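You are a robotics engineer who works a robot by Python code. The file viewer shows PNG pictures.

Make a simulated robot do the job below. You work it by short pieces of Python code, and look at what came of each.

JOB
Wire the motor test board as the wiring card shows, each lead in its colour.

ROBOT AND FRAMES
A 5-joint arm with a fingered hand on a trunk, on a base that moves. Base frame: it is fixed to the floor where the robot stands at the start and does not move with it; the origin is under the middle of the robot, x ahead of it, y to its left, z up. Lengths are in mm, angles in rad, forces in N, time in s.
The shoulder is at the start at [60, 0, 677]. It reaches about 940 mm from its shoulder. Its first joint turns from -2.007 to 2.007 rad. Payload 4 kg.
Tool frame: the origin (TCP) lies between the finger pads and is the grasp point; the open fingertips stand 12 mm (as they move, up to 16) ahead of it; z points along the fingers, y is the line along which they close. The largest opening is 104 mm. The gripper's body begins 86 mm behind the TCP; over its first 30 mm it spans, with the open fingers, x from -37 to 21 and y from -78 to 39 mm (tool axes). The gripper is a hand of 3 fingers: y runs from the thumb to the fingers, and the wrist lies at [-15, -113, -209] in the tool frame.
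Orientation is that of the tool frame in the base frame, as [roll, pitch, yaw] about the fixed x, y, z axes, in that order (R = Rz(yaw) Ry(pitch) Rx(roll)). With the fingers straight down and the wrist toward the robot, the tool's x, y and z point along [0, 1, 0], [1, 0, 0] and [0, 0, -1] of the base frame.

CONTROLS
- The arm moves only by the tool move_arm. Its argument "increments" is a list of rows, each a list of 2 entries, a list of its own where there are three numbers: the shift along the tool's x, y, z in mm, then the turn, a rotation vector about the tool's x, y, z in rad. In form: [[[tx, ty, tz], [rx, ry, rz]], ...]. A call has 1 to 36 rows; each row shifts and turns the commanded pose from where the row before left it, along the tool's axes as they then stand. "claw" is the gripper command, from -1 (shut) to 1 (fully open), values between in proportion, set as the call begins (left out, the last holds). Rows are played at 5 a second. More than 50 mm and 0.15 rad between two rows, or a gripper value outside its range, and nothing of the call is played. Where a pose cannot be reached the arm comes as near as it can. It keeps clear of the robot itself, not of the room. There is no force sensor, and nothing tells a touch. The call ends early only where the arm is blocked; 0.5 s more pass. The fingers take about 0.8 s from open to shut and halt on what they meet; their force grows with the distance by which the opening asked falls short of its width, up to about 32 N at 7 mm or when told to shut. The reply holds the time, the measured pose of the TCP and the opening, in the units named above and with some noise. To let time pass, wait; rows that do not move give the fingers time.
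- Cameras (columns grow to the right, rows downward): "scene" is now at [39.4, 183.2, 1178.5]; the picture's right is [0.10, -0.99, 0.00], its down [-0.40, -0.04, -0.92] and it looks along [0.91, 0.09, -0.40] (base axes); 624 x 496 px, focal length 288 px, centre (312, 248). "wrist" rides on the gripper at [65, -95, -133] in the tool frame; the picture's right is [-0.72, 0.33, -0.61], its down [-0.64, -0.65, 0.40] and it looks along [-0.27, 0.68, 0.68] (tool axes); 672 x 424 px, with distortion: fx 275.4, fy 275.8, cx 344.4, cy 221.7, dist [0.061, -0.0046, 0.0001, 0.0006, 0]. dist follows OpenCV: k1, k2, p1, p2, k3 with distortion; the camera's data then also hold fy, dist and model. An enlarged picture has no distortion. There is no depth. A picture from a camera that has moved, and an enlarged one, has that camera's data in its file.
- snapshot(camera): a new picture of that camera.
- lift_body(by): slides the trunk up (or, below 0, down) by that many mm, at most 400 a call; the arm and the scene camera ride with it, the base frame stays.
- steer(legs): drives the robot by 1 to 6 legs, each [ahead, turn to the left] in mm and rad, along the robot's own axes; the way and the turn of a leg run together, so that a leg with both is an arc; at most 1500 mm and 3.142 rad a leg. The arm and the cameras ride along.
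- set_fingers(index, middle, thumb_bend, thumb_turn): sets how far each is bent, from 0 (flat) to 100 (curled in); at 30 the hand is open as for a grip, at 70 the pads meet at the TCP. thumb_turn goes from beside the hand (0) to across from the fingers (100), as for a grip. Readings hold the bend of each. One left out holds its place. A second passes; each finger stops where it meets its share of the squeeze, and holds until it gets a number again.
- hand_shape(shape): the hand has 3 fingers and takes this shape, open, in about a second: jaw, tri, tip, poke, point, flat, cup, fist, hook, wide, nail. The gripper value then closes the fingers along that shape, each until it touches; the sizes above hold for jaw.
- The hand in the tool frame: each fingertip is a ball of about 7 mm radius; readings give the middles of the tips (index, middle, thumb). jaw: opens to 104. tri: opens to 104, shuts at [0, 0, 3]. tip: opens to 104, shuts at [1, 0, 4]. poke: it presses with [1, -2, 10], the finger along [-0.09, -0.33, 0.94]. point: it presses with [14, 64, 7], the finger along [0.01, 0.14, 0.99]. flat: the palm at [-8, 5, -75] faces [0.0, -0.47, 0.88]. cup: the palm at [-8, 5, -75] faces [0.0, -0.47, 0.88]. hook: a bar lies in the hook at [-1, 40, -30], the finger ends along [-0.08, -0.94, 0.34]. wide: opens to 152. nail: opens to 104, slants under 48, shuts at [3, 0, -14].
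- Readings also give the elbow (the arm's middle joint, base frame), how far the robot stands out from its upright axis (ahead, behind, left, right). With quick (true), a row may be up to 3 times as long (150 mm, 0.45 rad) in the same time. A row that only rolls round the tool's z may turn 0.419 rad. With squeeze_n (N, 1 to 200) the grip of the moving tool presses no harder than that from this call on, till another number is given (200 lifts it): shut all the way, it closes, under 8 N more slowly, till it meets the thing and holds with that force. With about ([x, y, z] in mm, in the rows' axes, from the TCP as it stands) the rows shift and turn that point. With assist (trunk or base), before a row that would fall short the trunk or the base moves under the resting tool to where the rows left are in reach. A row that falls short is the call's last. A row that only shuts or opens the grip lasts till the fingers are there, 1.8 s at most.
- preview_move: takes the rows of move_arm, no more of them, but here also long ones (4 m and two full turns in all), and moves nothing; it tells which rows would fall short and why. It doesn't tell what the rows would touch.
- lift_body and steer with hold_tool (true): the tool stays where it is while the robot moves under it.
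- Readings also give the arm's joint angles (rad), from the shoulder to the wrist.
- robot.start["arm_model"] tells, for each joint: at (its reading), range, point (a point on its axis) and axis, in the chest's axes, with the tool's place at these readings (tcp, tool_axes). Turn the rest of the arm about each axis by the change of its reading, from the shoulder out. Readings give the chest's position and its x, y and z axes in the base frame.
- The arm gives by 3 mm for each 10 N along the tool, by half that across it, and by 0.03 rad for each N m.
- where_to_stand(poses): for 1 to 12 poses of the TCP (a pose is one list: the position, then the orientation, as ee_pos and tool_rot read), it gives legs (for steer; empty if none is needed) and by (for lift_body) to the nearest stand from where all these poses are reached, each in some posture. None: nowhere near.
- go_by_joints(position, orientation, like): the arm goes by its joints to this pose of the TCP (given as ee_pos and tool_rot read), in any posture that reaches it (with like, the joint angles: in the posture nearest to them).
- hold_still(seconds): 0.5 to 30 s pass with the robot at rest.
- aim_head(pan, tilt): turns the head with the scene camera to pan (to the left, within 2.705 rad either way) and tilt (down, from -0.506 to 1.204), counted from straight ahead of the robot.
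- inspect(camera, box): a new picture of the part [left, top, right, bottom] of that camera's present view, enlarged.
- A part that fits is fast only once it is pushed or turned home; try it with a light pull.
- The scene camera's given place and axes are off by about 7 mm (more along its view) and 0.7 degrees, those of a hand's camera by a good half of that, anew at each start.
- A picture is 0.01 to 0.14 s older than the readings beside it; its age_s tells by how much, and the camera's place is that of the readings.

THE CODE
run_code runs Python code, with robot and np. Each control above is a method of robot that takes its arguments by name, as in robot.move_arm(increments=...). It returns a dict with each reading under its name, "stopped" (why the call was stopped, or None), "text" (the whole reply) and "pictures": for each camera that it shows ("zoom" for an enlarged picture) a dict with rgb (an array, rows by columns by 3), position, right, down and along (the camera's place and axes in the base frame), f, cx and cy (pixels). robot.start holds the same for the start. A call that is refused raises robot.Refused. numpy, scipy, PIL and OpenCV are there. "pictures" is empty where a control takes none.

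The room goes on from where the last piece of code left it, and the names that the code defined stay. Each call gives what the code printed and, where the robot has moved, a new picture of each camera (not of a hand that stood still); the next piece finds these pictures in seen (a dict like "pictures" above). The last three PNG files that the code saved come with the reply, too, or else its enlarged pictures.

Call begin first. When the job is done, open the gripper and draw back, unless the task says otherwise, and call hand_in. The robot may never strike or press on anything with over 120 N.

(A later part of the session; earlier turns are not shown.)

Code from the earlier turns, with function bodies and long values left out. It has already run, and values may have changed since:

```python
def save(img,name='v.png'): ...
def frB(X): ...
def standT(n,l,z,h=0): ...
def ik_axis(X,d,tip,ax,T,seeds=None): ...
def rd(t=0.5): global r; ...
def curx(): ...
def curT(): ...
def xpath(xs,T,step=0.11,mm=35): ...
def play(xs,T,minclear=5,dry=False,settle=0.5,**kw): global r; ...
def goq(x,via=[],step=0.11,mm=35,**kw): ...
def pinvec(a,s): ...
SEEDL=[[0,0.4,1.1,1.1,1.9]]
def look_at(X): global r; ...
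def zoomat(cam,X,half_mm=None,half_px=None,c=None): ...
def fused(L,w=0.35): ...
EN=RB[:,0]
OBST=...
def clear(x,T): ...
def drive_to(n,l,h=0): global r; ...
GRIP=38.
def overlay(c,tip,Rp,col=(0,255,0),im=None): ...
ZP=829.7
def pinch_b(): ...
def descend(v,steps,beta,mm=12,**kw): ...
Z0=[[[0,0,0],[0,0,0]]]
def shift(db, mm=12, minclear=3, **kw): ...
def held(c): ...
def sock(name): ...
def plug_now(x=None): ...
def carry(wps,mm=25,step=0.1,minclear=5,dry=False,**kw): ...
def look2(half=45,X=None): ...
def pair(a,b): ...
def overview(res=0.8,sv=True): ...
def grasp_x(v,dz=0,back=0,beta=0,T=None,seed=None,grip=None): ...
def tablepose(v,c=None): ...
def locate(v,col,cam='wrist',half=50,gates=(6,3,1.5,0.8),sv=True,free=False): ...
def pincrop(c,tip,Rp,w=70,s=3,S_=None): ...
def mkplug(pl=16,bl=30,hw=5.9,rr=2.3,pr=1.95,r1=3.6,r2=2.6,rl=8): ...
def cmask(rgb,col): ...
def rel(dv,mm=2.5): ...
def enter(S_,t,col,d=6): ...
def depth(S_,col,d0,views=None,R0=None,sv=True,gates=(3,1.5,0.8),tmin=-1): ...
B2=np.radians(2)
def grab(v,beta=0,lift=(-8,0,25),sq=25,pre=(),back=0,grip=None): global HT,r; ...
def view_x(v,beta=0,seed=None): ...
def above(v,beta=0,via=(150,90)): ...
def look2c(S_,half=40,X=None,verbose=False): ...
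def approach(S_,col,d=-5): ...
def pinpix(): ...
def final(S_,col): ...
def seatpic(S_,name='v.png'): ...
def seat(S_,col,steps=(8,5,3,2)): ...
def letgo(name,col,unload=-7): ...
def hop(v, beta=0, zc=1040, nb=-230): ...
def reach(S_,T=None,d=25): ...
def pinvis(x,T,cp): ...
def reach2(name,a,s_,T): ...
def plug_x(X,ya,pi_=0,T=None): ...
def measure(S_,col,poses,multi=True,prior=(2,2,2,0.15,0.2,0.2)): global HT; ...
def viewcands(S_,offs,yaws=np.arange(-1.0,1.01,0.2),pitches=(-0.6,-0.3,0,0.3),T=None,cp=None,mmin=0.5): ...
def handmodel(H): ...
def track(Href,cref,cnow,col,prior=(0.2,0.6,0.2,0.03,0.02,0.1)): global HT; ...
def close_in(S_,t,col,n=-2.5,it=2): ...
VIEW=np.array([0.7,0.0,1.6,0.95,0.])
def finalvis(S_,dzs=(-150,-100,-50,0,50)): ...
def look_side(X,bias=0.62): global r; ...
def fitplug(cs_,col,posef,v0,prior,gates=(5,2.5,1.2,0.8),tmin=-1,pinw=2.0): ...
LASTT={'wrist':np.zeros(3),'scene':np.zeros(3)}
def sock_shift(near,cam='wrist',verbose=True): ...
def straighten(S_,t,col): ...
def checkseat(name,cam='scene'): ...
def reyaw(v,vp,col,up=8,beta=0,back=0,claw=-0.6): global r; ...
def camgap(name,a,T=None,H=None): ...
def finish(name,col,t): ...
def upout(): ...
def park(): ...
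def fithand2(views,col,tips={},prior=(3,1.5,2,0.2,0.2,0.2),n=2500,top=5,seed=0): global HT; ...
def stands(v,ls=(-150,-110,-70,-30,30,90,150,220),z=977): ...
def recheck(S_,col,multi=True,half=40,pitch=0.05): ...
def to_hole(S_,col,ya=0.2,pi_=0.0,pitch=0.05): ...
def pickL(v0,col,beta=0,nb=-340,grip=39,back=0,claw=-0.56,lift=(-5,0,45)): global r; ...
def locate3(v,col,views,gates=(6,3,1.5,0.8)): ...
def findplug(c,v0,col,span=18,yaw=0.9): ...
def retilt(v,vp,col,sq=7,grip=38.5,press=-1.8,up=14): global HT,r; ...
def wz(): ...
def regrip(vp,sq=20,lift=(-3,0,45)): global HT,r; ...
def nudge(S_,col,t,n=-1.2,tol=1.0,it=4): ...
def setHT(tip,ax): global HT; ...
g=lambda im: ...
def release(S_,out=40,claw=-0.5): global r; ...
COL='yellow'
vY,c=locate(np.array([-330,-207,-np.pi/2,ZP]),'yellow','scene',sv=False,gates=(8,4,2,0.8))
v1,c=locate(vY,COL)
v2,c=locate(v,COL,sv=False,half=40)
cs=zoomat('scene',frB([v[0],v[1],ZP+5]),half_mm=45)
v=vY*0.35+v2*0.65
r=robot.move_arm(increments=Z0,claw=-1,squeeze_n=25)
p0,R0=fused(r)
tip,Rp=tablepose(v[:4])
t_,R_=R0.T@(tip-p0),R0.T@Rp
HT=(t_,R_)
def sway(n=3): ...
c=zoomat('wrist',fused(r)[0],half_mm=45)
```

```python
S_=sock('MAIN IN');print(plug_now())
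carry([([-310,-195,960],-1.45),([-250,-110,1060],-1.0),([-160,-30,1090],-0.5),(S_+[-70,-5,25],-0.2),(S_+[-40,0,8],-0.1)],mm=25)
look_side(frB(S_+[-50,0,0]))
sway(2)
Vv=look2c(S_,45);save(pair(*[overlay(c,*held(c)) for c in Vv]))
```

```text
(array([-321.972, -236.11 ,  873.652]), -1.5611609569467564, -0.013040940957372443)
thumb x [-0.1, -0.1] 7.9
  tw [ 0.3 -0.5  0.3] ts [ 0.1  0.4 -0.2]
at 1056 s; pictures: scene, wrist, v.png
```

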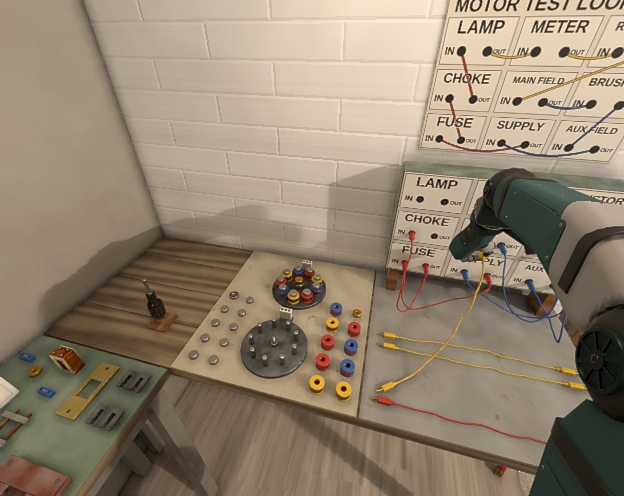

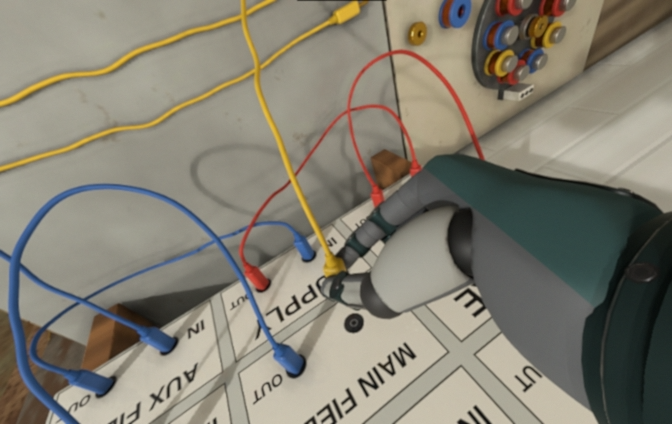

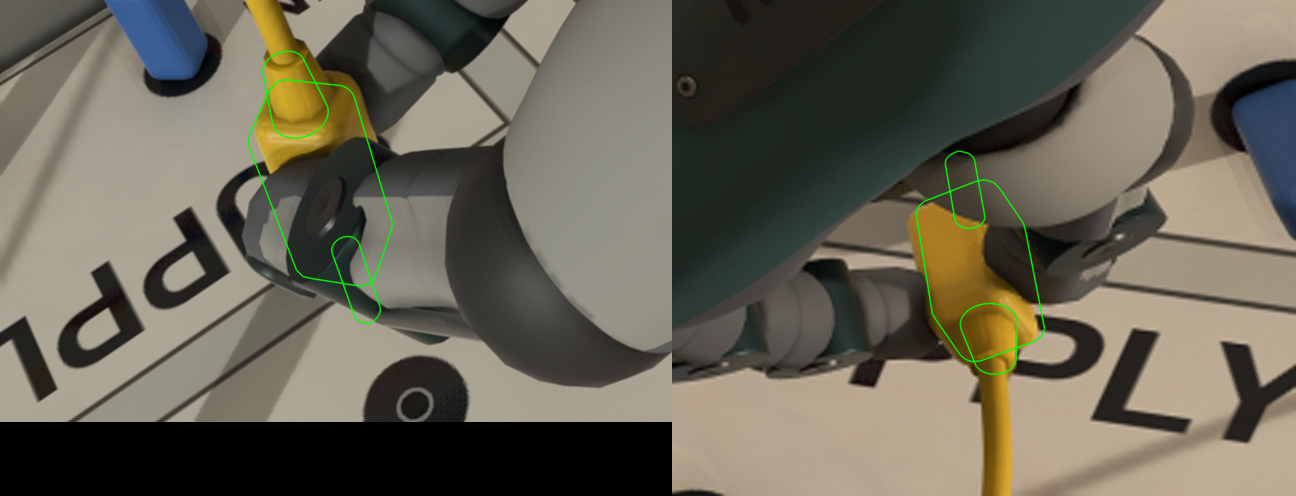

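```python
fithand2(Vv,COL,prior=(2,1.5,2,0.15,0.15,0.15),n=1500,top=4)
save(pair(*[overlay(c,*held(c)) for c in Vv]))
for o in viewcands(S_,[[-30,0,5]],yaws=np.arange(-0.4,0.61,0.1),pitches=(-0.3,-0.2,-0.1,0)): print(o)
finalvis(S_)
```

```text
fit2 26.6 [-1.682  0.635  0.799 -0.065  0.016  0.014] [167, 215] 0.18 tip [-26.5   0.1  28.7] axis [-0.778  0.012  0.628] tilt 38.9 grip 36.8
([-30, 0, 5], -0.0, -0.3, 2.8, array([-0.47, -0.05,  0.88]), 23, array([ 0.03,  0.48,  1.09,  1.33, -2.05]))
([-30, 0, 5], -0.1, -0.2, 3.1, array([-0.46,  0.06,  0.88]), 23, array([ 0.02,  0.41,  1.23,  1.17, -1.93]))
([-30, 0, 5], -0.0, -0.2, 0.7, array([-0.41,  0.02,  0.91]), 27, array([ 0.03,  0.4 ,  1.25,  1.16, -2.05]))
([-30, 0, 5], -0.2, -0.1, 1.5, array([-0.44,  0.16,  0.89]), 26, array([ 0.02,  0.35,  1.35,  1.  , -1.8 ]))
([-30, 0, 5], -0.1, -0.1, 3.1, array([-0.39,  0.11,  0.91]), 28, array([ 0.02,  0.34,  1.37,  1.  , -1.93]))
([-30, 0, 5], -0.0, -0.1, 1.3, array([-0.34,  0.08,  0.94]), 32, array([ 0.03,  0.32,  1.4 ,  0.99, -2.05]))
([-30, 0, 5], -0.2, 0, 1.5, array([-0.36,  0.2 ,  0.91]), 32, array([ 0.02,  0.28,  1.49,  0.83, -1.8 ]))
 dz -150 -0.2 [-0.39  0.02  0.92] (array([ 0.03,  0.57,  0.65,  1.39, -2.05]), np.float64(0.0), (10.9, 'board', 0))
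 dz -100 0.5 [-0.35  0.06  0.94] (array([ 0.03,  0.47,  0.95,  1.19, -2.05]), np.float64(0.0), (10.9, 'board', 0))
 dz -50 1.5 [-0.31  0.1   0.94] (array([ 0.03,  0.44,  1.14,  1.02, -2.05]), np.float64(0.0), (10.9, 'board', 0))
 dz 0 -5.2 [-0.28  0.14  0.95] (array([ 0.03,  0.44,  1.29,  0.88, -2.05]), np.float64(0.0), (10.9, 'board', 0))
 dz 50 -11.5 [-0.24  0.18  0.95] (array([ 0.03,  0.45,  1.4 ,  0.75, -2.05]), np.float64(0.0), (10.9, 'board', 0))
at 1056 s; pictures: v.png
```

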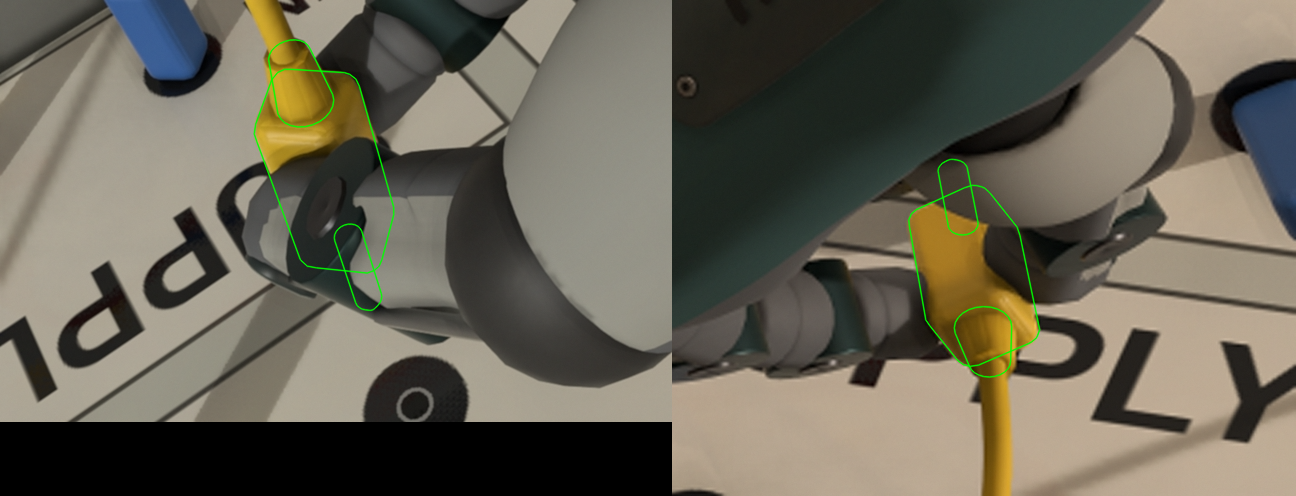

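```python
t=LASTT['wrist'].copy()
carry([(S_+t+[-14,0,1],-0.08,-0.15)],mm=7,minclear=2)
t,Vv=recheck(S_,COL,pitch=0.06)
save(np.hstack([pincrop(c,*held(c),w=190,s=2,S_=S_) for c in Vv]))
```

```text
tw [ 0.7 -0.3  0.8] ts [ 0.1  0.4 -0.2]
fit2 28.9 [-0.268 -0.269  0.146  0.008 -0.009 -0.   ] [187, 246] 0.19 tip [-26.6  -0.1  28.2] axis [-0.783  0.012  0.621] tilt 38.4 grip 36.5
tip-sock [-14.9   0.6   1.9] [-0.071 -0.138]
at 1058 s; pictures: scene, wrist, v.png
```

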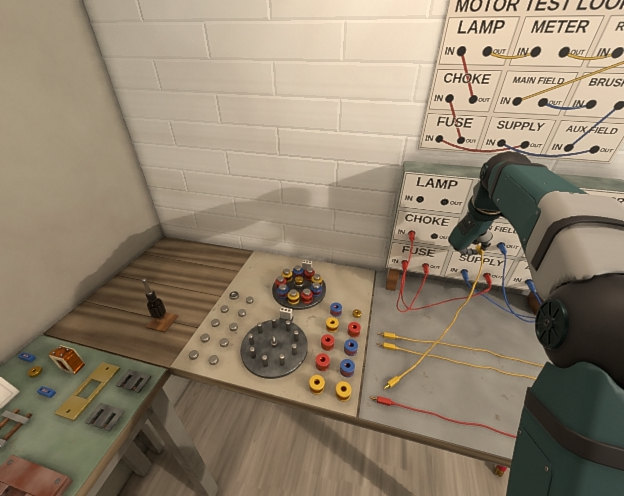

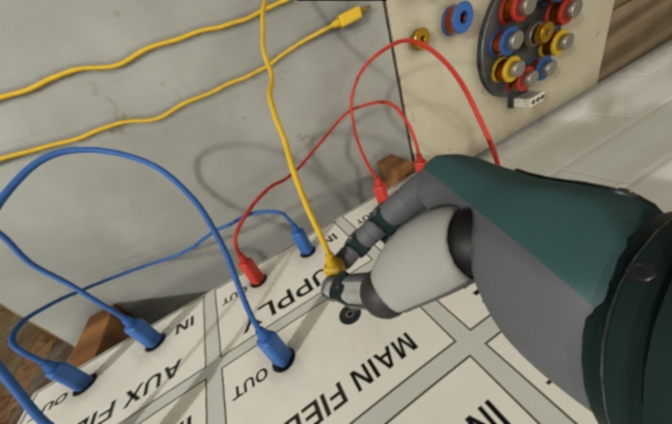

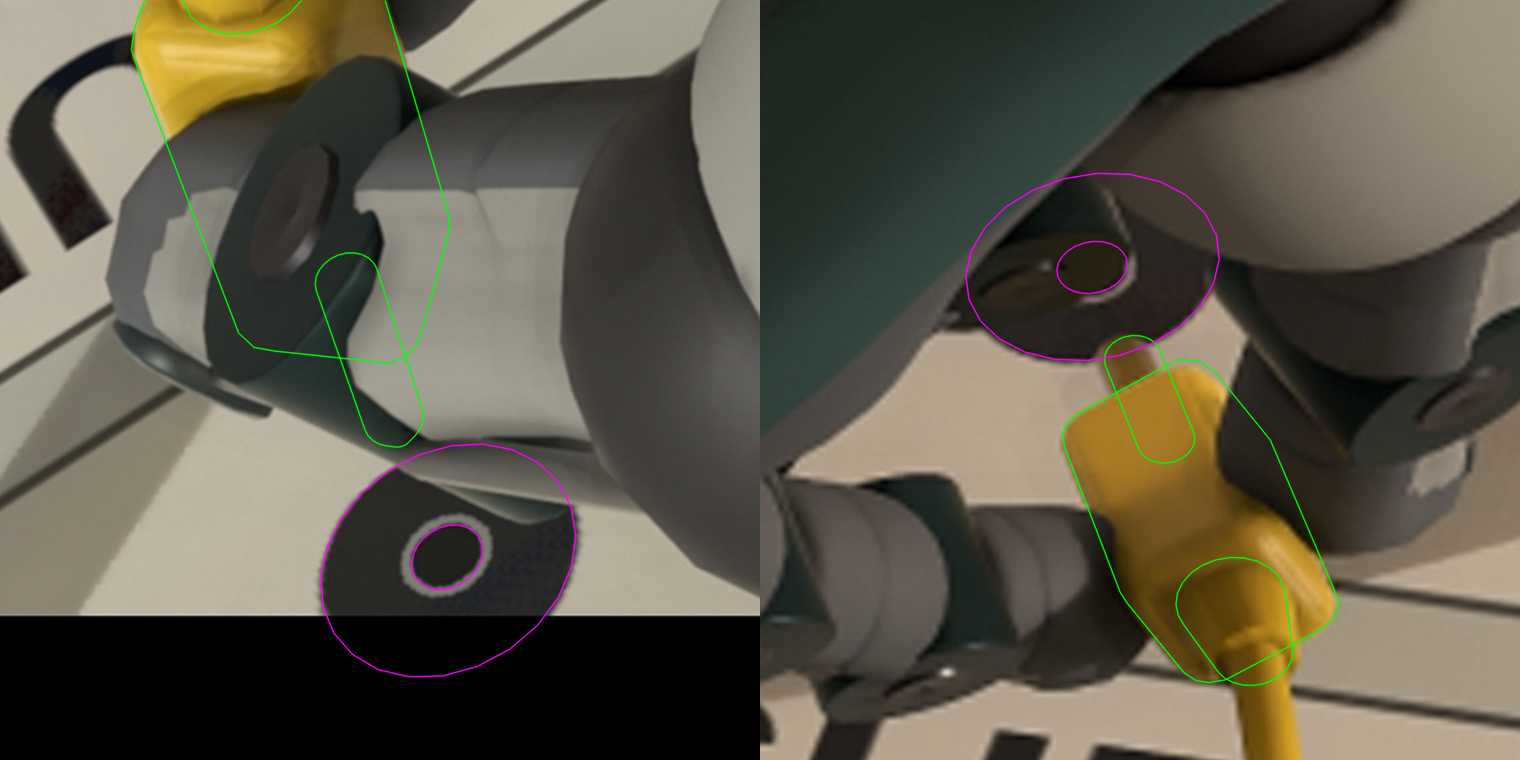

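```python
off=plug_now()[0]-S_-t;rel(np.array([-2.5,-0.3,0])-off,mm=3)
t,Vv=recheck(S_,COL,multi=False,pitch=0.03)
save(np.hstack([pincrop(c,*held(c),w=190,s=2,S_=S_) for c in Vv]))
```

```text
wrist [] shift [ 0.68 -0.29  0.8 ]
  tw [ 0.7 -0.3  0.8] ts [ 0.1  0.4 -0.2]
fit [-0.616 -0.4    0.285  0.01  -0.006  0.   ] [183, 236] 0.19 tip [-26.5  -0.5  27.3] axis [-0.787  0.013  0.616] tilt 38.1 cam front -163.3
tip-sock [-2.5 -0.2  0.5] [-0.067 -0.135]
at 1060 s; pictures: scene, wrist, v.png
```

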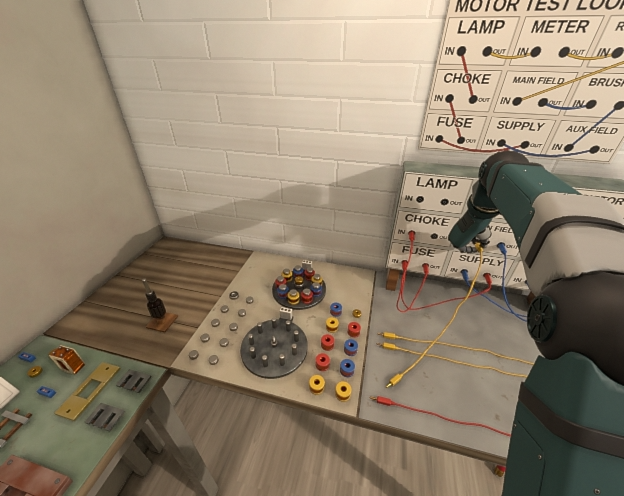

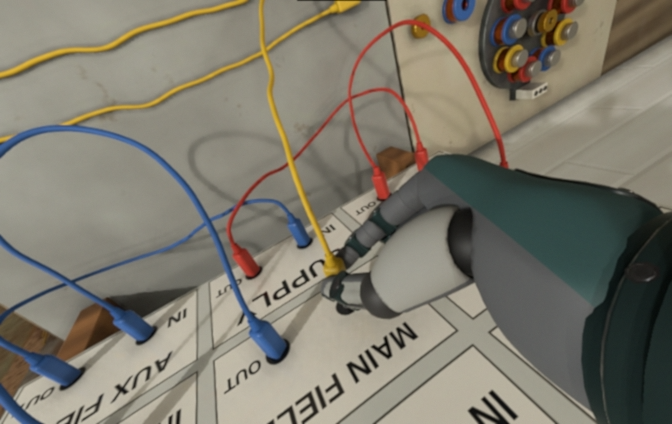

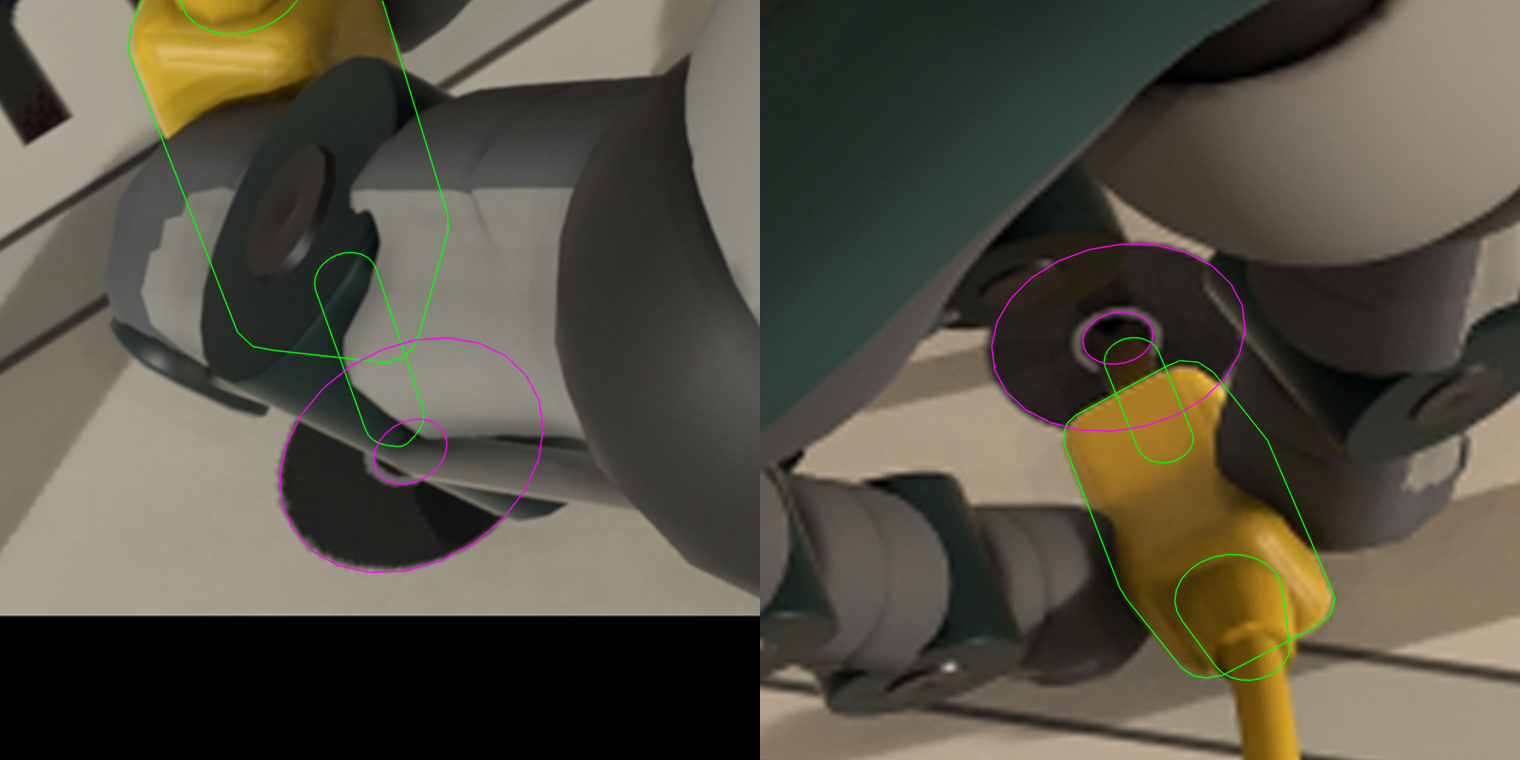

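```python
ok=finish('MAIN IN',COL,t);print(ok)
```

```text
entered [ 5.9 -0.3  0.2] [ 0.003 -0.007] 6.8
depth [ 6.69 -0.15 -0.27 -0.07 -0.01 -0.  ] [181, 205] 0.23
push 8 -> [11.5  0.3 -0. ] 0.001 -0.004 6.2 [1.2, 8.5, 4.3] [0.5, -11.1, 3.3]
push 5 -> [16.1  0.5  0.1] 0.001 -0.005 6.2 [1.2, 8.5, 4.3] [0.1, -10.7, 2.8]
push 3 -> [17.   0.3 -0.3] 0.001 -0.007 6.2 [1.2, 8.5, 4.3] [0.1, -10.7, 2.8]
push 2.3 -> [17.9  0.4  0.1] 0.0 -0.008 6.2 [1.2, 8.5, 4.3] [1.2, -10.8, 3.3]
depth [16.45  0.35 -0.02 -0.04 -0.01 -0.01] [222, 111] 0.16
push -7 -> [15.7  0.1  0.5] -0.001 -0.002 6.2 [1.2, 8.5, 4.3] [-1.4, -10.6, 2.6]
open 25.9 [[-0.1, 21.0, 4.2], [-8.6, -4.3, -48.7], [-0.1, -20.4, 3.3]] tip
  tw [-0.4  1.  -0.4] ts [ 0.1  0.4 -0.2]
depth [16.08  0.32  0.09  0.04  0.    0.  ] [227, 147] 0.15
True
at 1074 s; pictures: scene, wrist, v.png, a.png
```

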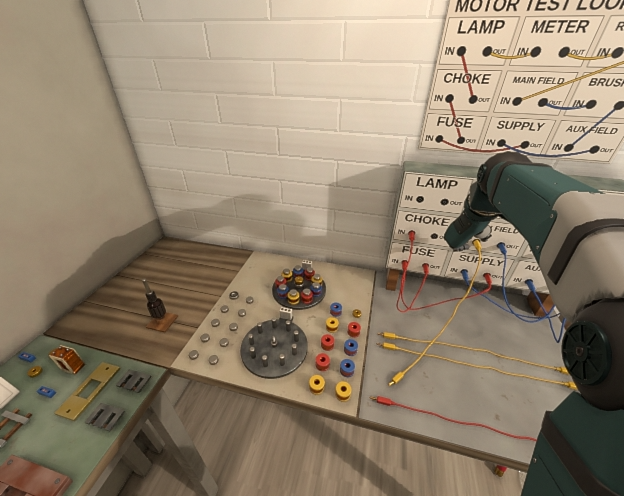

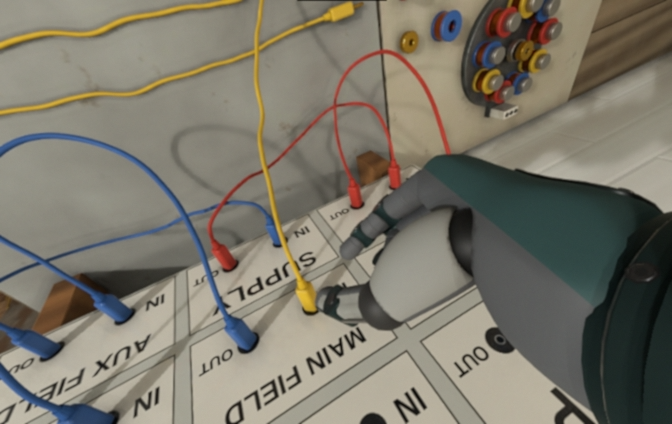

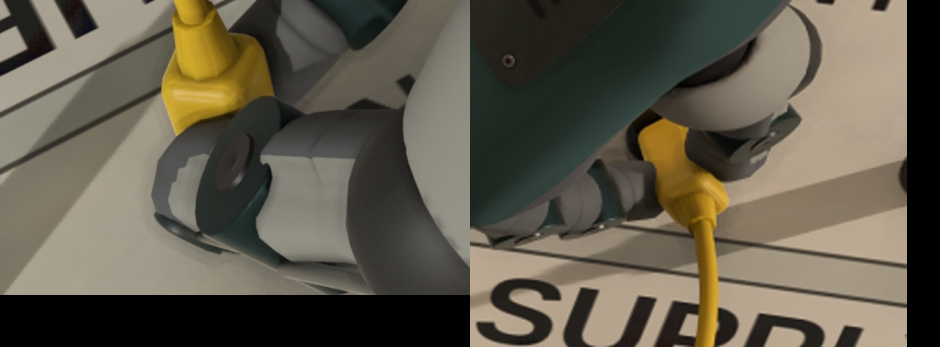

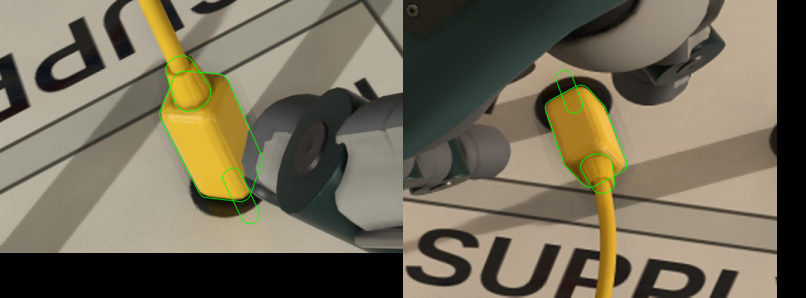

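```python
upout();goq(VIEW);c=overview()
```

```text
at 1084 s; pictures: scene, wrist, v.png
```

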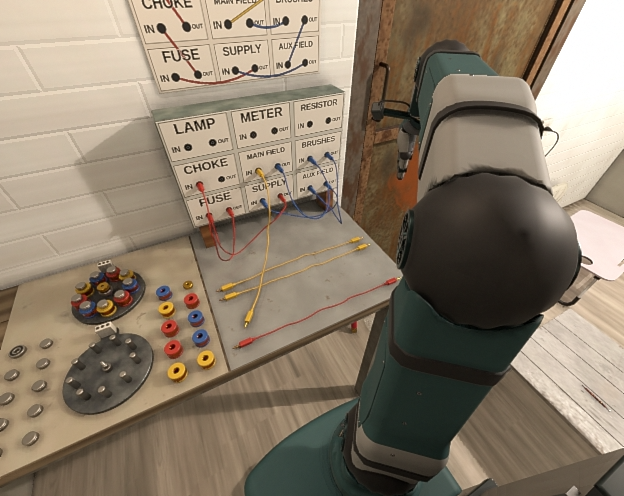

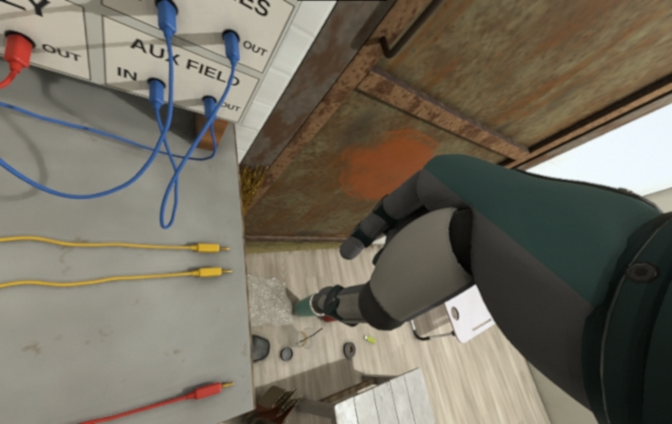

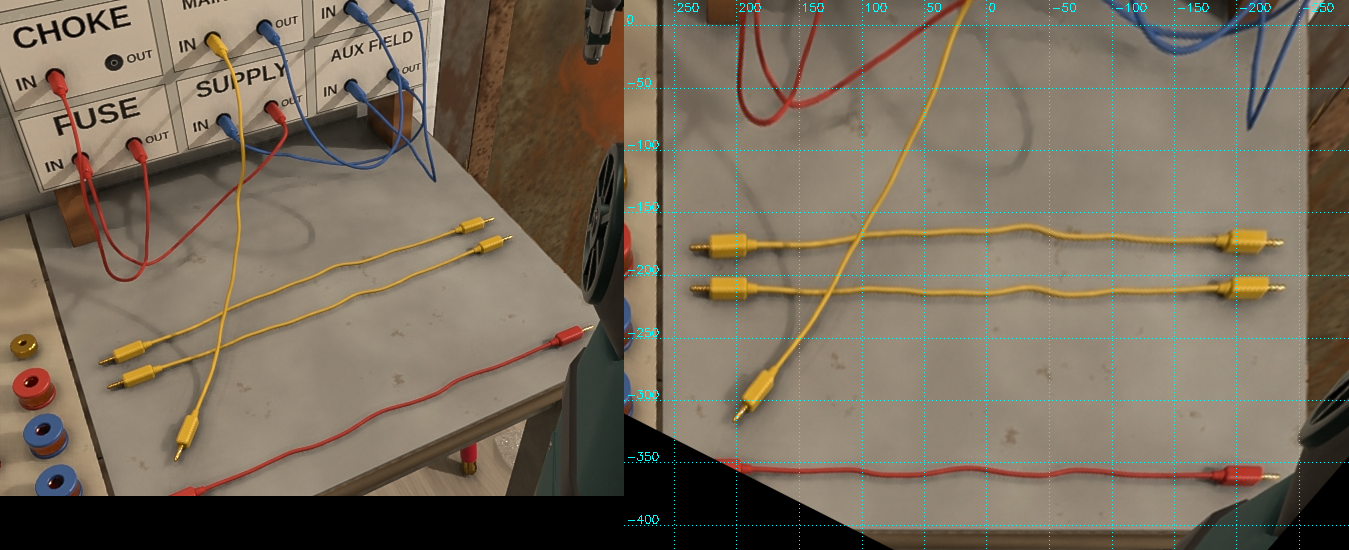

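```python
look_at(frB([-290,180,830]));rd()
c=zoomat('scene',frB([-292,183,ZP]),half_mm=55)
vG=findplug(c,[-292,183,2.55,ZP],COL,span=8,yaw=0.3)
vG6,c=locate(vG,COL,'scene',free=True,gates=(3,1.5,0.8))
stands(vG)
print(OBST)
for a in (-10,0,10,20,30):
    for z in (1050,1150,1250,1350):
        T=standT(-728,-150,z);ax=pinvec(a,1);x,e=ik_axis(frB(sock('RESISTOR OUT')+[18,0,0]),EN,ax*39+[0,0,4],ax,T,SEEDL);print(a,z,x.round(2),round(e,1),clear(x,T),camgap('RESISTOR OUT',a,T))
```

```text
found [-292.218  183.698    2.47   829.7  ] [385] 0.12 tilt [ 13.7 -28.8   1. ]
plug scene [-292.107  183.671    2.468  829.696   -0.009    0.006] [433] 0.12
[(-150, 0.0, -8.7, 1.0), (-110, 0.0, -11.3, 1.0), (-70, 0.0, -14.4, 1.0), (-30, 0.0, -17.9, 1.0), (30, 0.0, -24.3, 1.0), (90, 13.9, -28.6, 1.0), (150, 31.4, -31.4, 1.0), (220, 48.9, -34.9, 1.0)]
{'board': ([0, -240, 916], [80, 240, 1215]), 'legs': ([8, -228, 800], [80, 228, 920]), 'wall': ([70, -300, 0], [300, 2000, 2500]), 'table': ([-407, -262, 740], [80, 2000, 823.5]), 'spools': ([-400, 290, 800], [80, 800, 893.5])}
-10 1050 [0.12 0.99 0.21 1.95 1.37] 35.7 (20.3, 'board', 12) (np.float64(76.4), array([  51., -184., 1317.]))
-10 1150 [0.12 1.12 0.21 1.9  1.35] 10.1 (-9.4, 'wall', 16) (np.float64(79.9), array([  82., -186., 1320.]))
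-10 1250 [0.12 1.09 0.56 1.63 1.34] 0.0 (-19.0, 'wall', 16) (np.float64(79.8), array([  97., -188., 1319.]))
-10 1350 [0.12 1.15 0.73 1.4  1.34] 0.0 (-19.0, 'wall', 16) (np.float64(79.8), array([  97., -188., 1319.]))
0 1050 [0.12 0.97 0.21 1.9  1.46] 13.6 (17.7, 'board', 2) (np.float64(90.5), array([  52., -193., 1332.]))
0 1150 [0.12 0.87 0.69 1.59 1.45] 0.0 (3.0, 'wall', 16) (np.float64(92.7), array([  71., -194., 1333.]))
0 1250 [0.12 0.87 0.96 1.31 1.45] 0.0 (3.0, 'wall', 16) (np.float64(92.7), array([  71., -194., 1333.]))
0 1350 [0.12 0.98 1.05 1.11 1.45] 0.0 (3.0, 'wall', 16) (np.float64(92.7), array([  71., -194., 1333.]))
10 1050 [0.12 0.76 0.61 1.64 1.56] 0.0 (14.0, 'board', 0) (np.float64(102.0), array([  44., -201., 1344.]))
10 1150 [0.12 0.68 1.02 1.3  1.56] 0.0 (14.0, 'board', 0) (np.float64(102.0), array([  44., -201., 1344.]))
10 1250 [0.12 0.74 1.21 1.05 1.56] 0.0 (14.0, 'board', 0) (np.float64(102.0), array([  44., -201., 1344.]))
10 1350 [0.12 0.86 1.29 0.85 1.56] 0.0 (14.0, 'board', 0) (np.float64(102.0), array([  44., -201., 1344.]))
20 1050 [0.12 0.56 0.97 1.33 1.67] 0.0 (14.0, 'board', 0) (np.float64(106.5), array([  14., -207., 1351.]))
20 1150 [0.12 0.55 1.26 1.05 1.67] 0.0 (14.0, 'board', 0) (np.float64(106.5), array([  14., -207., 1351.]))
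20 1250 [0.12 0.64 1.41 0.81 1.67] 0.0 (14.0, 'board', 0) (np.float64(106.5), array([  14., -207., 1351.]))
20 1350 [0.12 0.78 1.47 0.61 1.67] 0.0 (14.0, 'board', 0) (np.float64(106.5), array([  14., -207., 1351.]))
30 1050 [0.11 0.43 1.22 1.09 1.78] 0.0 (14.0, 'board', 0) (np.float64(110.0), array([ -14., -216., 1325.]))
30 1150 [0.11 0.46 1.45 0.82 1.78] 0.0 (14.0, 'board', 0) (np.float64(110.0), array([ -14., -216., 1325.]))
30 1250 [0.11 0.56 1.58 0.58 1.78] 0.0 (14.0, 'board', 0) (np.float64(110.0), array([ -14., -216., 1325.]))
30 1350 [0.11 0.72 1.63 0.37 1.78] 0.0 (14.0, 'board', 0) (np.float64(110.0), array([ -14., -216., 1325.]))
at 1085 s; pictures: scene, wrist, v.png
```

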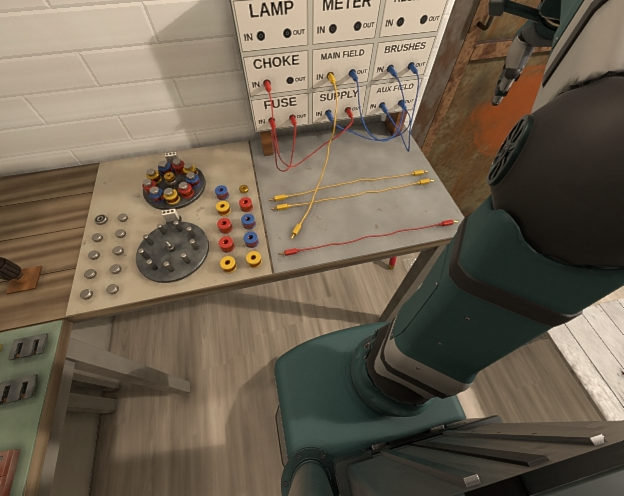

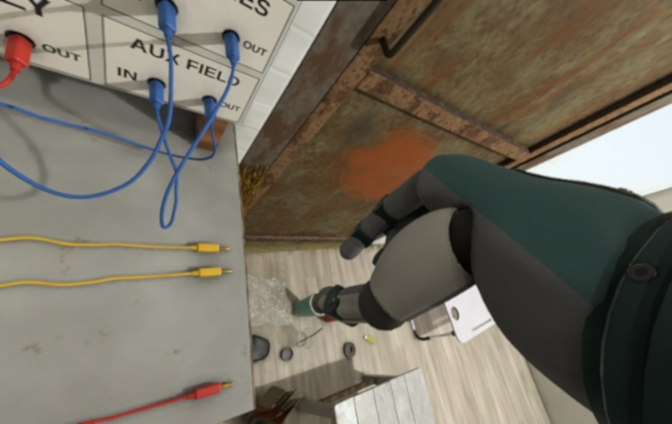

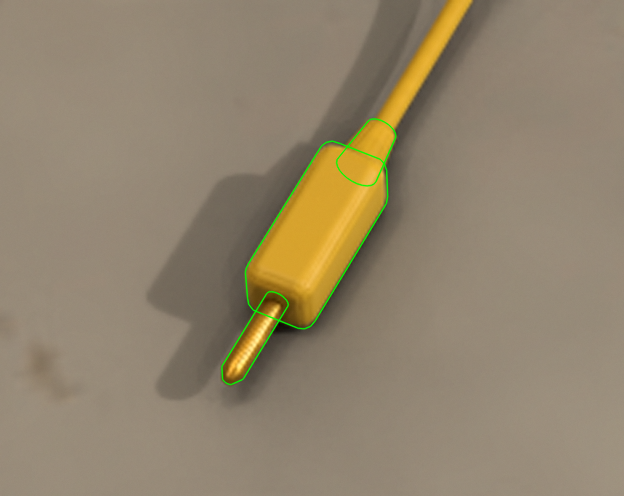

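```python
park();drive_to(-728,-150)
look_at(frB([-280,150,830]));rd()
vG,c=locate(vG,COL,'scene',gates=(8,4,2,0.8))
print(grasp_x(vG),grasp_x(np.array([-268,160,1.45,ZP])),grasp_x(np.array([-268,160,1.8,ZP])))
```

```text
base [-727.793 -151.368   -0.005] z 975.8
plug scene [-291.949  184.493    2.466  829.7  ] [447] 0.14
(array([-0.709,  0.287,  2.146,  0.048, -0.24 ]), np.float64(0.0034828149912586445), -8.381414104382456, 1) (array([-0.579,  0.284,  2.404, -0.447,  0.93 ]), np.float64(0.0034819145784820596), 38.93361741276449, 1) (array([-0.595,  0.271,  2.223, -0.051,  0.457]), np.float64(0.0034821511030241723), 16.492342705939556, 1)
at 1101 s; pictures: scene, wrist, v.png
```

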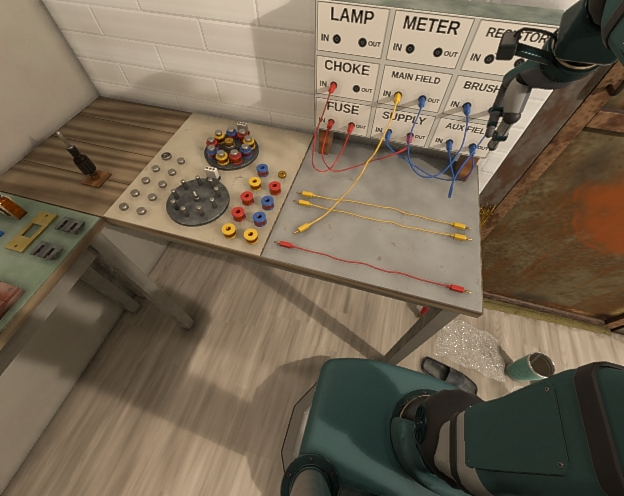

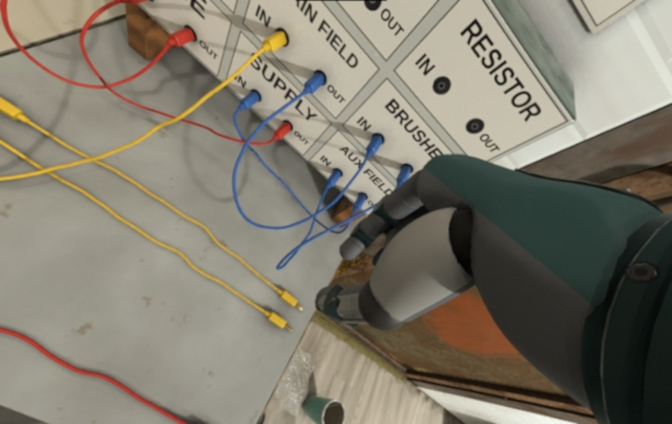

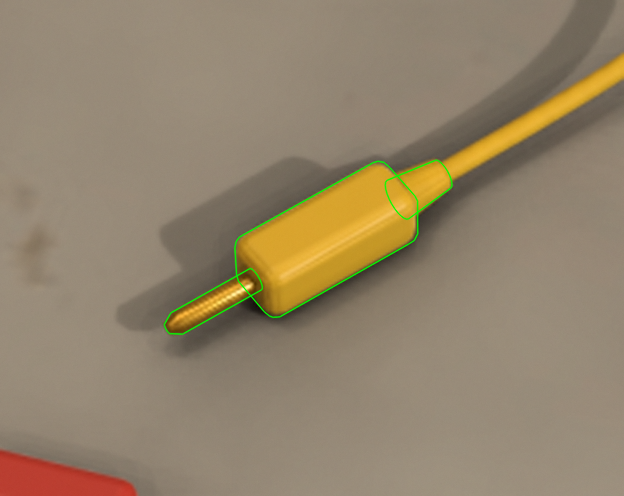

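```python
r=robot.move_arm(increments=Z0,claw=-0.5)
hop(vG,0,nb=-340);v1,c=locate(vG,COL,sv=False);assert np.hypot(*(v1-vG)[:2])<4
v=vG*0.4+v1*0.6
grab(v,0,lift=None,sq=7,grip=33)
vp=np.array([-262,150,1.45,ZP])
T=curT();xs=[curx()]
for s,dz in ((0,4),(0.2,5),(0.4,5),(0.6,5),(0.8,5),(1,4),(1,0)):
    xs.append(grasp_x(v+(vp-v)*s,dz,0,0,seed=xs[-1],grip=33)[0])
play(xpath(xs,T,0.06,8),T,minclear=3);print(r['width'],r['fingertips'],pinch_b().round(1))
save(pair(zoomat('wrist',fused(r)[0],half_mm=45)['rgb'],zoomat('scene',fused(r)[0],half_mm=55)['rgb']))
```

```text
grasp [-0.71  0.29  2.15  0.05 -0.24] e 0.0 tilt -8.4 side 1 (16.7, 'table', 1)
plug wrist [-292.199  183.487    2.468  829.7  ] [565] 0.14
pinch [-290.4  182.6  837.2] err [ 0.2 -0.   0.1] ee err [0.2 0.1 0.8]
pinch [-290.6  182.3  833.7] err [-0.  -0.3  0.6] ee err [-0.3 -0.4  1.3]
shut 4.9 [1.1, 8.9, 4.7] [0.2, -14.7, 2.1] [-290.5  182.4  833.7]
4.8 [[0.9, 5.7, 3.5], [-8.9, -2.7, -58.1], [1.7, -10.8, 2.5]] [-261.8  147.7  834. ]
at 1119 s; pictures: scene, wrist, v.png
```

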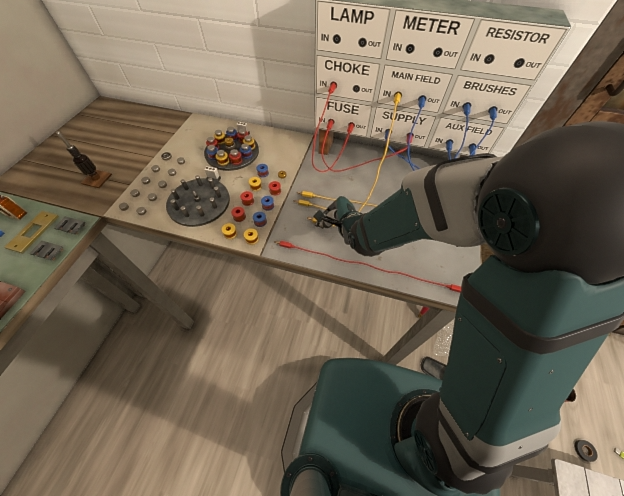

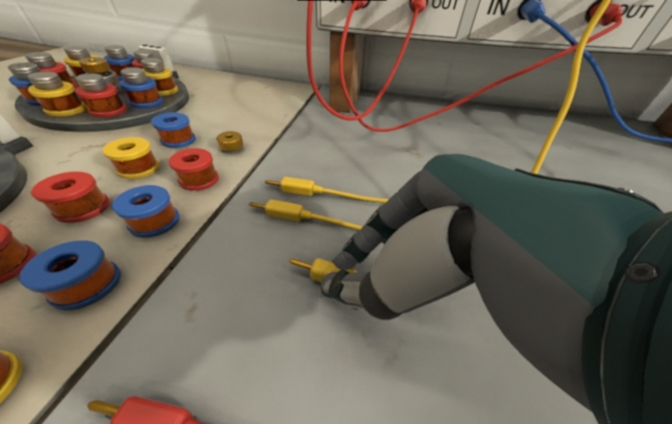

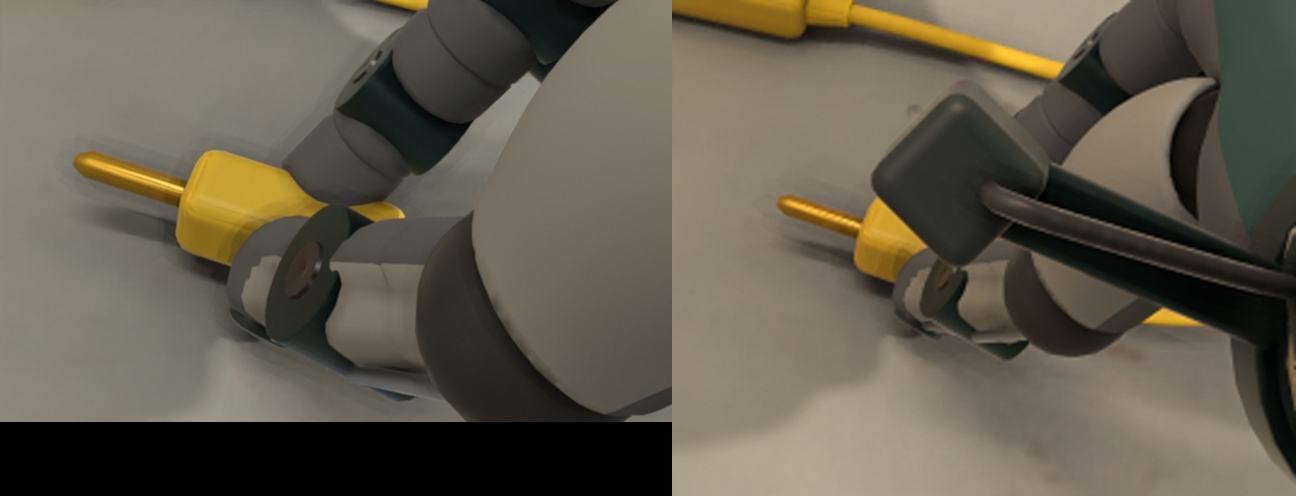

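```python
r=robot.move_arm(increments=Z0,claw=-0.5);rd()
descend(vp,[(22,0)],0,grip=45)
c=zoomat('wrist',frB([vp[0],vp[1],ZP]),half_mm=55)
v=findplug(c,vp,COL,span=10,yaw=0.7)
```

```text
pinch [-264.6  136.4  854.5] err [-0.9  0.3 -0.6] ee err [-1.1 -0.2  0.3]
found [-264.05   151.296    1.998  829.7  ] [404] 0.16 tilt [0.  6.9 1. ]
at 1123 s; pictures: scene, wrist, v.png
```

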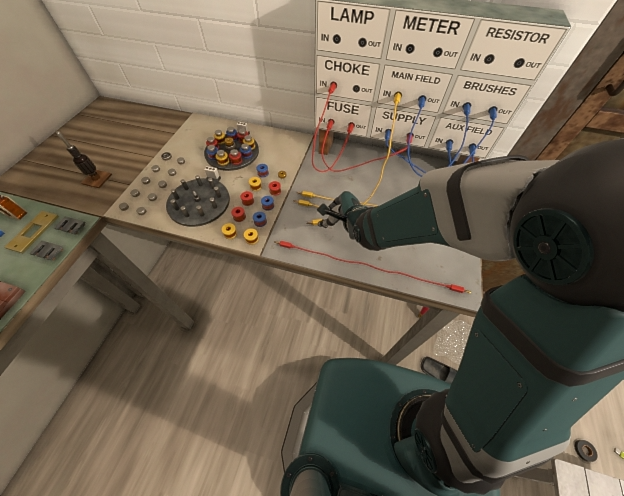

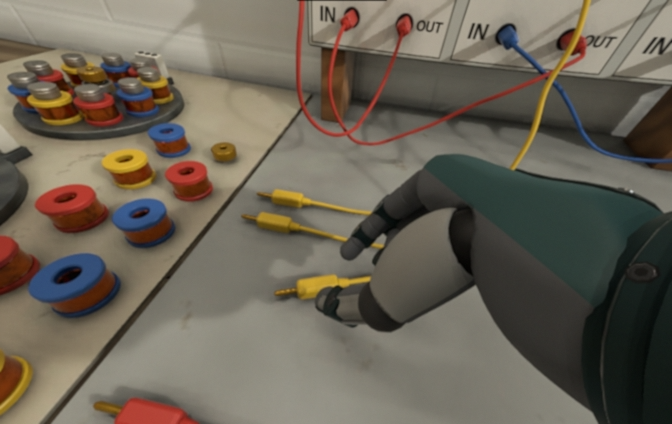

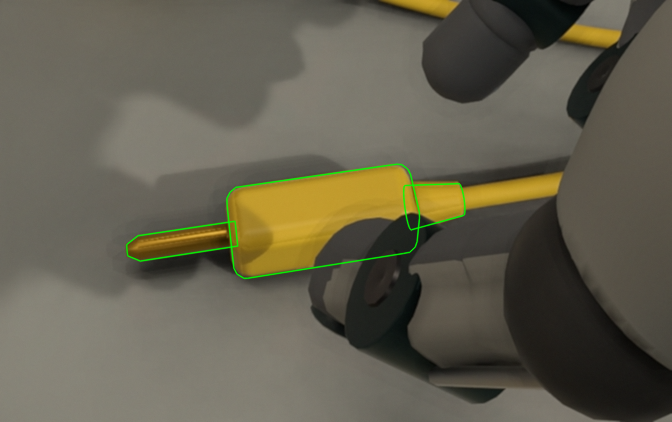

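```python
u=np.array([np.cos(v[2]),np.sin(v[2])]);G=v[:2]-7.5*u
vh=np.r_[G+7.5*np.array([np.cos(1.8),np.sin(1.8)]),1.8,ZP]
print(grasp_x(vh,0,3,B2,grip=38.5))
grab(vh,B2,lift=(-3,0,45),sq=25,back=3,grip=38.5)
sway(2)
Vv=look2(45);save(pair(*[overlay(c,*held(c)) for c in Vv]))
```

```text
(array([-0.577,  0.26 ,  2.256, -0.105,  0.434]), np.float64(0.00218423489933497), 16.317677146044012, 1)
pinch [-264.3  144.   839. ] err [-0.4  0.3  1.9] ee err [-0.9  0.2  2.2]
pinch [-263.5  143.1  834. ] err [ 0.3 -0.7  0.9] ee err [ 1.1 -0.3  1. ]
shut 6.3 [0.7, 10.7, 3.5] [0.8, -10.2, 3.4] [-264.   142.8  832.5]
lifted 7.6 axis [ 0.96  -0.003  0.281]
thumb x [1.9, 1.9] 7.6
at 1132 s; pictures: scene, wrist, v.png
```

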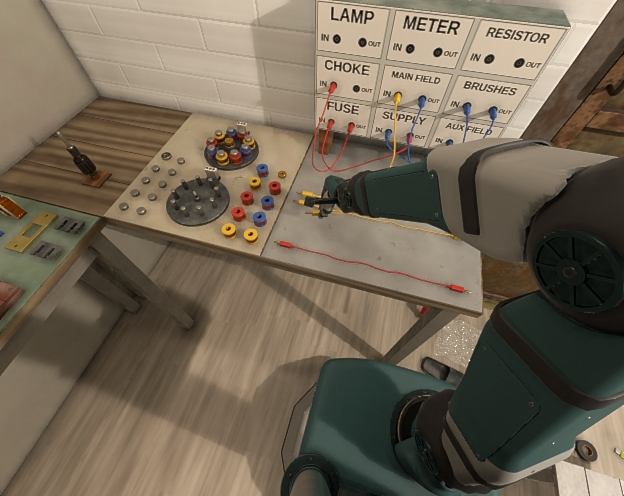

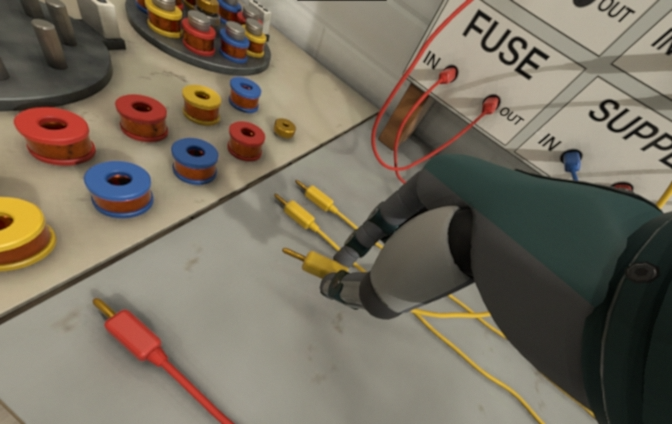

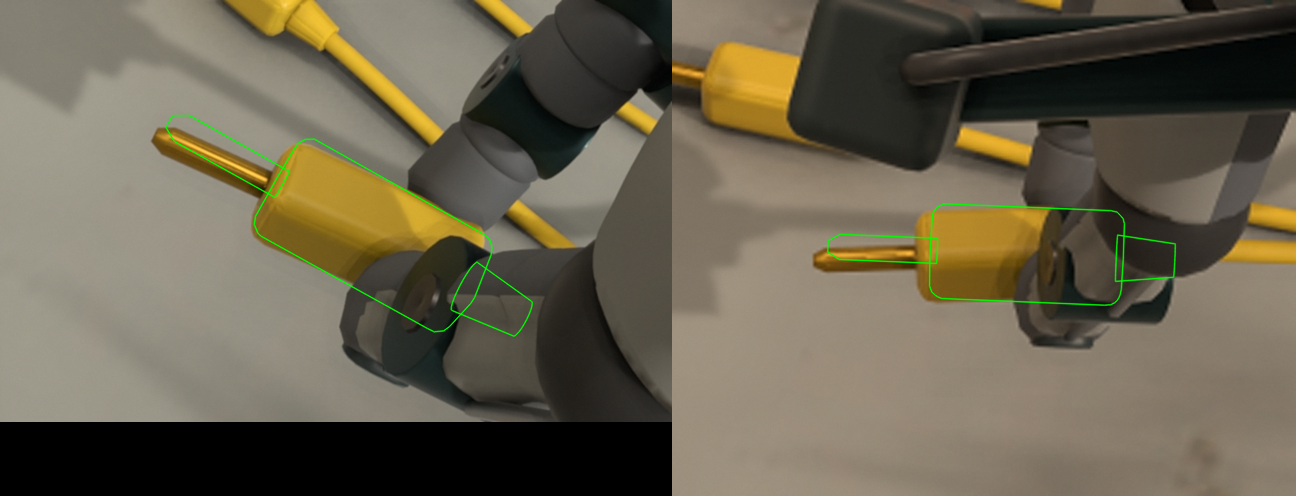

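```python
fithand2(Vv,COL,prior=(2,1.5,2,0.1,0.1,0.1),n=600,top=3)
S_=sock('RESISTOR OUT');print(plug_now())
carry([([-255,160,980],1.5),([-215,80,1090],1.0)],mm=25)
r=robot.lift_body(by=100,hold_tool=True);rd();print(r['stopped'],r['chest position'],curx(),plug_now())
print(reach(S_),camgap('RESISTOR OUT',0,H=HT))
carry([([-150,-60,1165],0.7),(S_+[-60,10,25],0.6)],mm=25,dry=True)
```

```text
fit2 56.1 [ 2.    -0.474  0.249 -0.173  0.027  0.072] [386, 291] 0.18 tip [38.8 -3.3 18.7] axis [ 0.948 -0.073  0.31 ] tilt 18.1 grip 41.5
(array([-278.047,  182.531,  873.437]), 1.8696759265723644, -0.03131055400822628)
None [216.9, -101.6, 1077.2] [-0.344  0.086  1.843  0.953  1.141] (array([-216.19 ,   79.213, 1090.217]), 1.0049192186868563, -0.001328407539321213)
(array([0.11, 0.63, 0.91, 1.39, 1.71]), np.float64(0.0), (15.4, 'board', 7)) (np.float64(106.6), array([  24., -212., 1349.]))
[0.155 0.374 1.234 1.249 1.043]
rows 13 clear (68.9, 'board', 2) tcp n max -94 z min 1095
at 1138 s; pictures: scene, wrist
```

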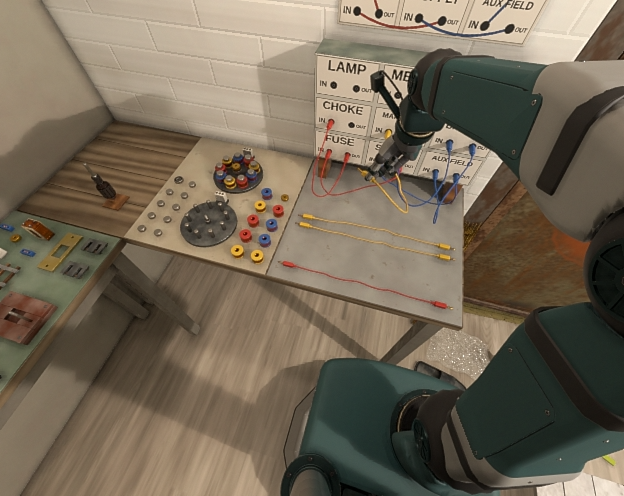

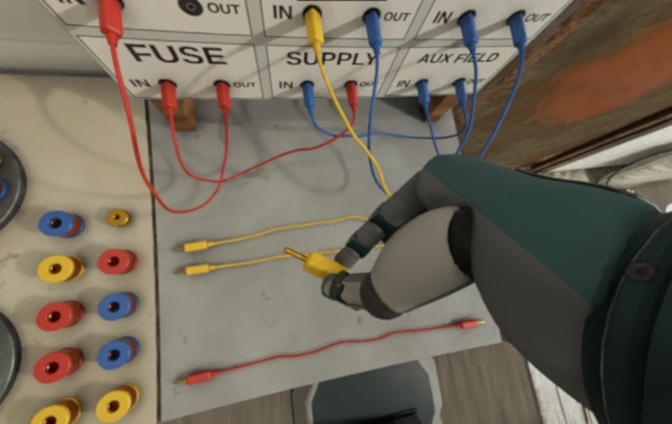

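```python
carry([([-150,-60,1165],0.7),(S_+[-60,10,25],0.6)],mm=25)
look_side(frB(S_+[-60,0,10]));sway(2)
Vv=look2c(S_,45);fithand2(Vv,COL,prior=(2,1.5,2,0.1,0.1,0.1),n=700,top=3);save(pair(*[overlay(c,*held(c)) for c in Vv]))
```

```text
thumb x [0.5, 0.5] 6.6
  tw [-0.9 -0.6 -0.5] ts [ 0.   0.5 -0.4]
fit2 59.0 [-1.739 -0.363 -1.339  0.105 -0.042 -0.009] [460, 439] 0.18 tip [37.3 -2.4 17.9] axis [ 0.961 -0.068  0.269] tilt 15.6 grip 39.6
at 1145 s; pictures: scene, wrist, v.png
```

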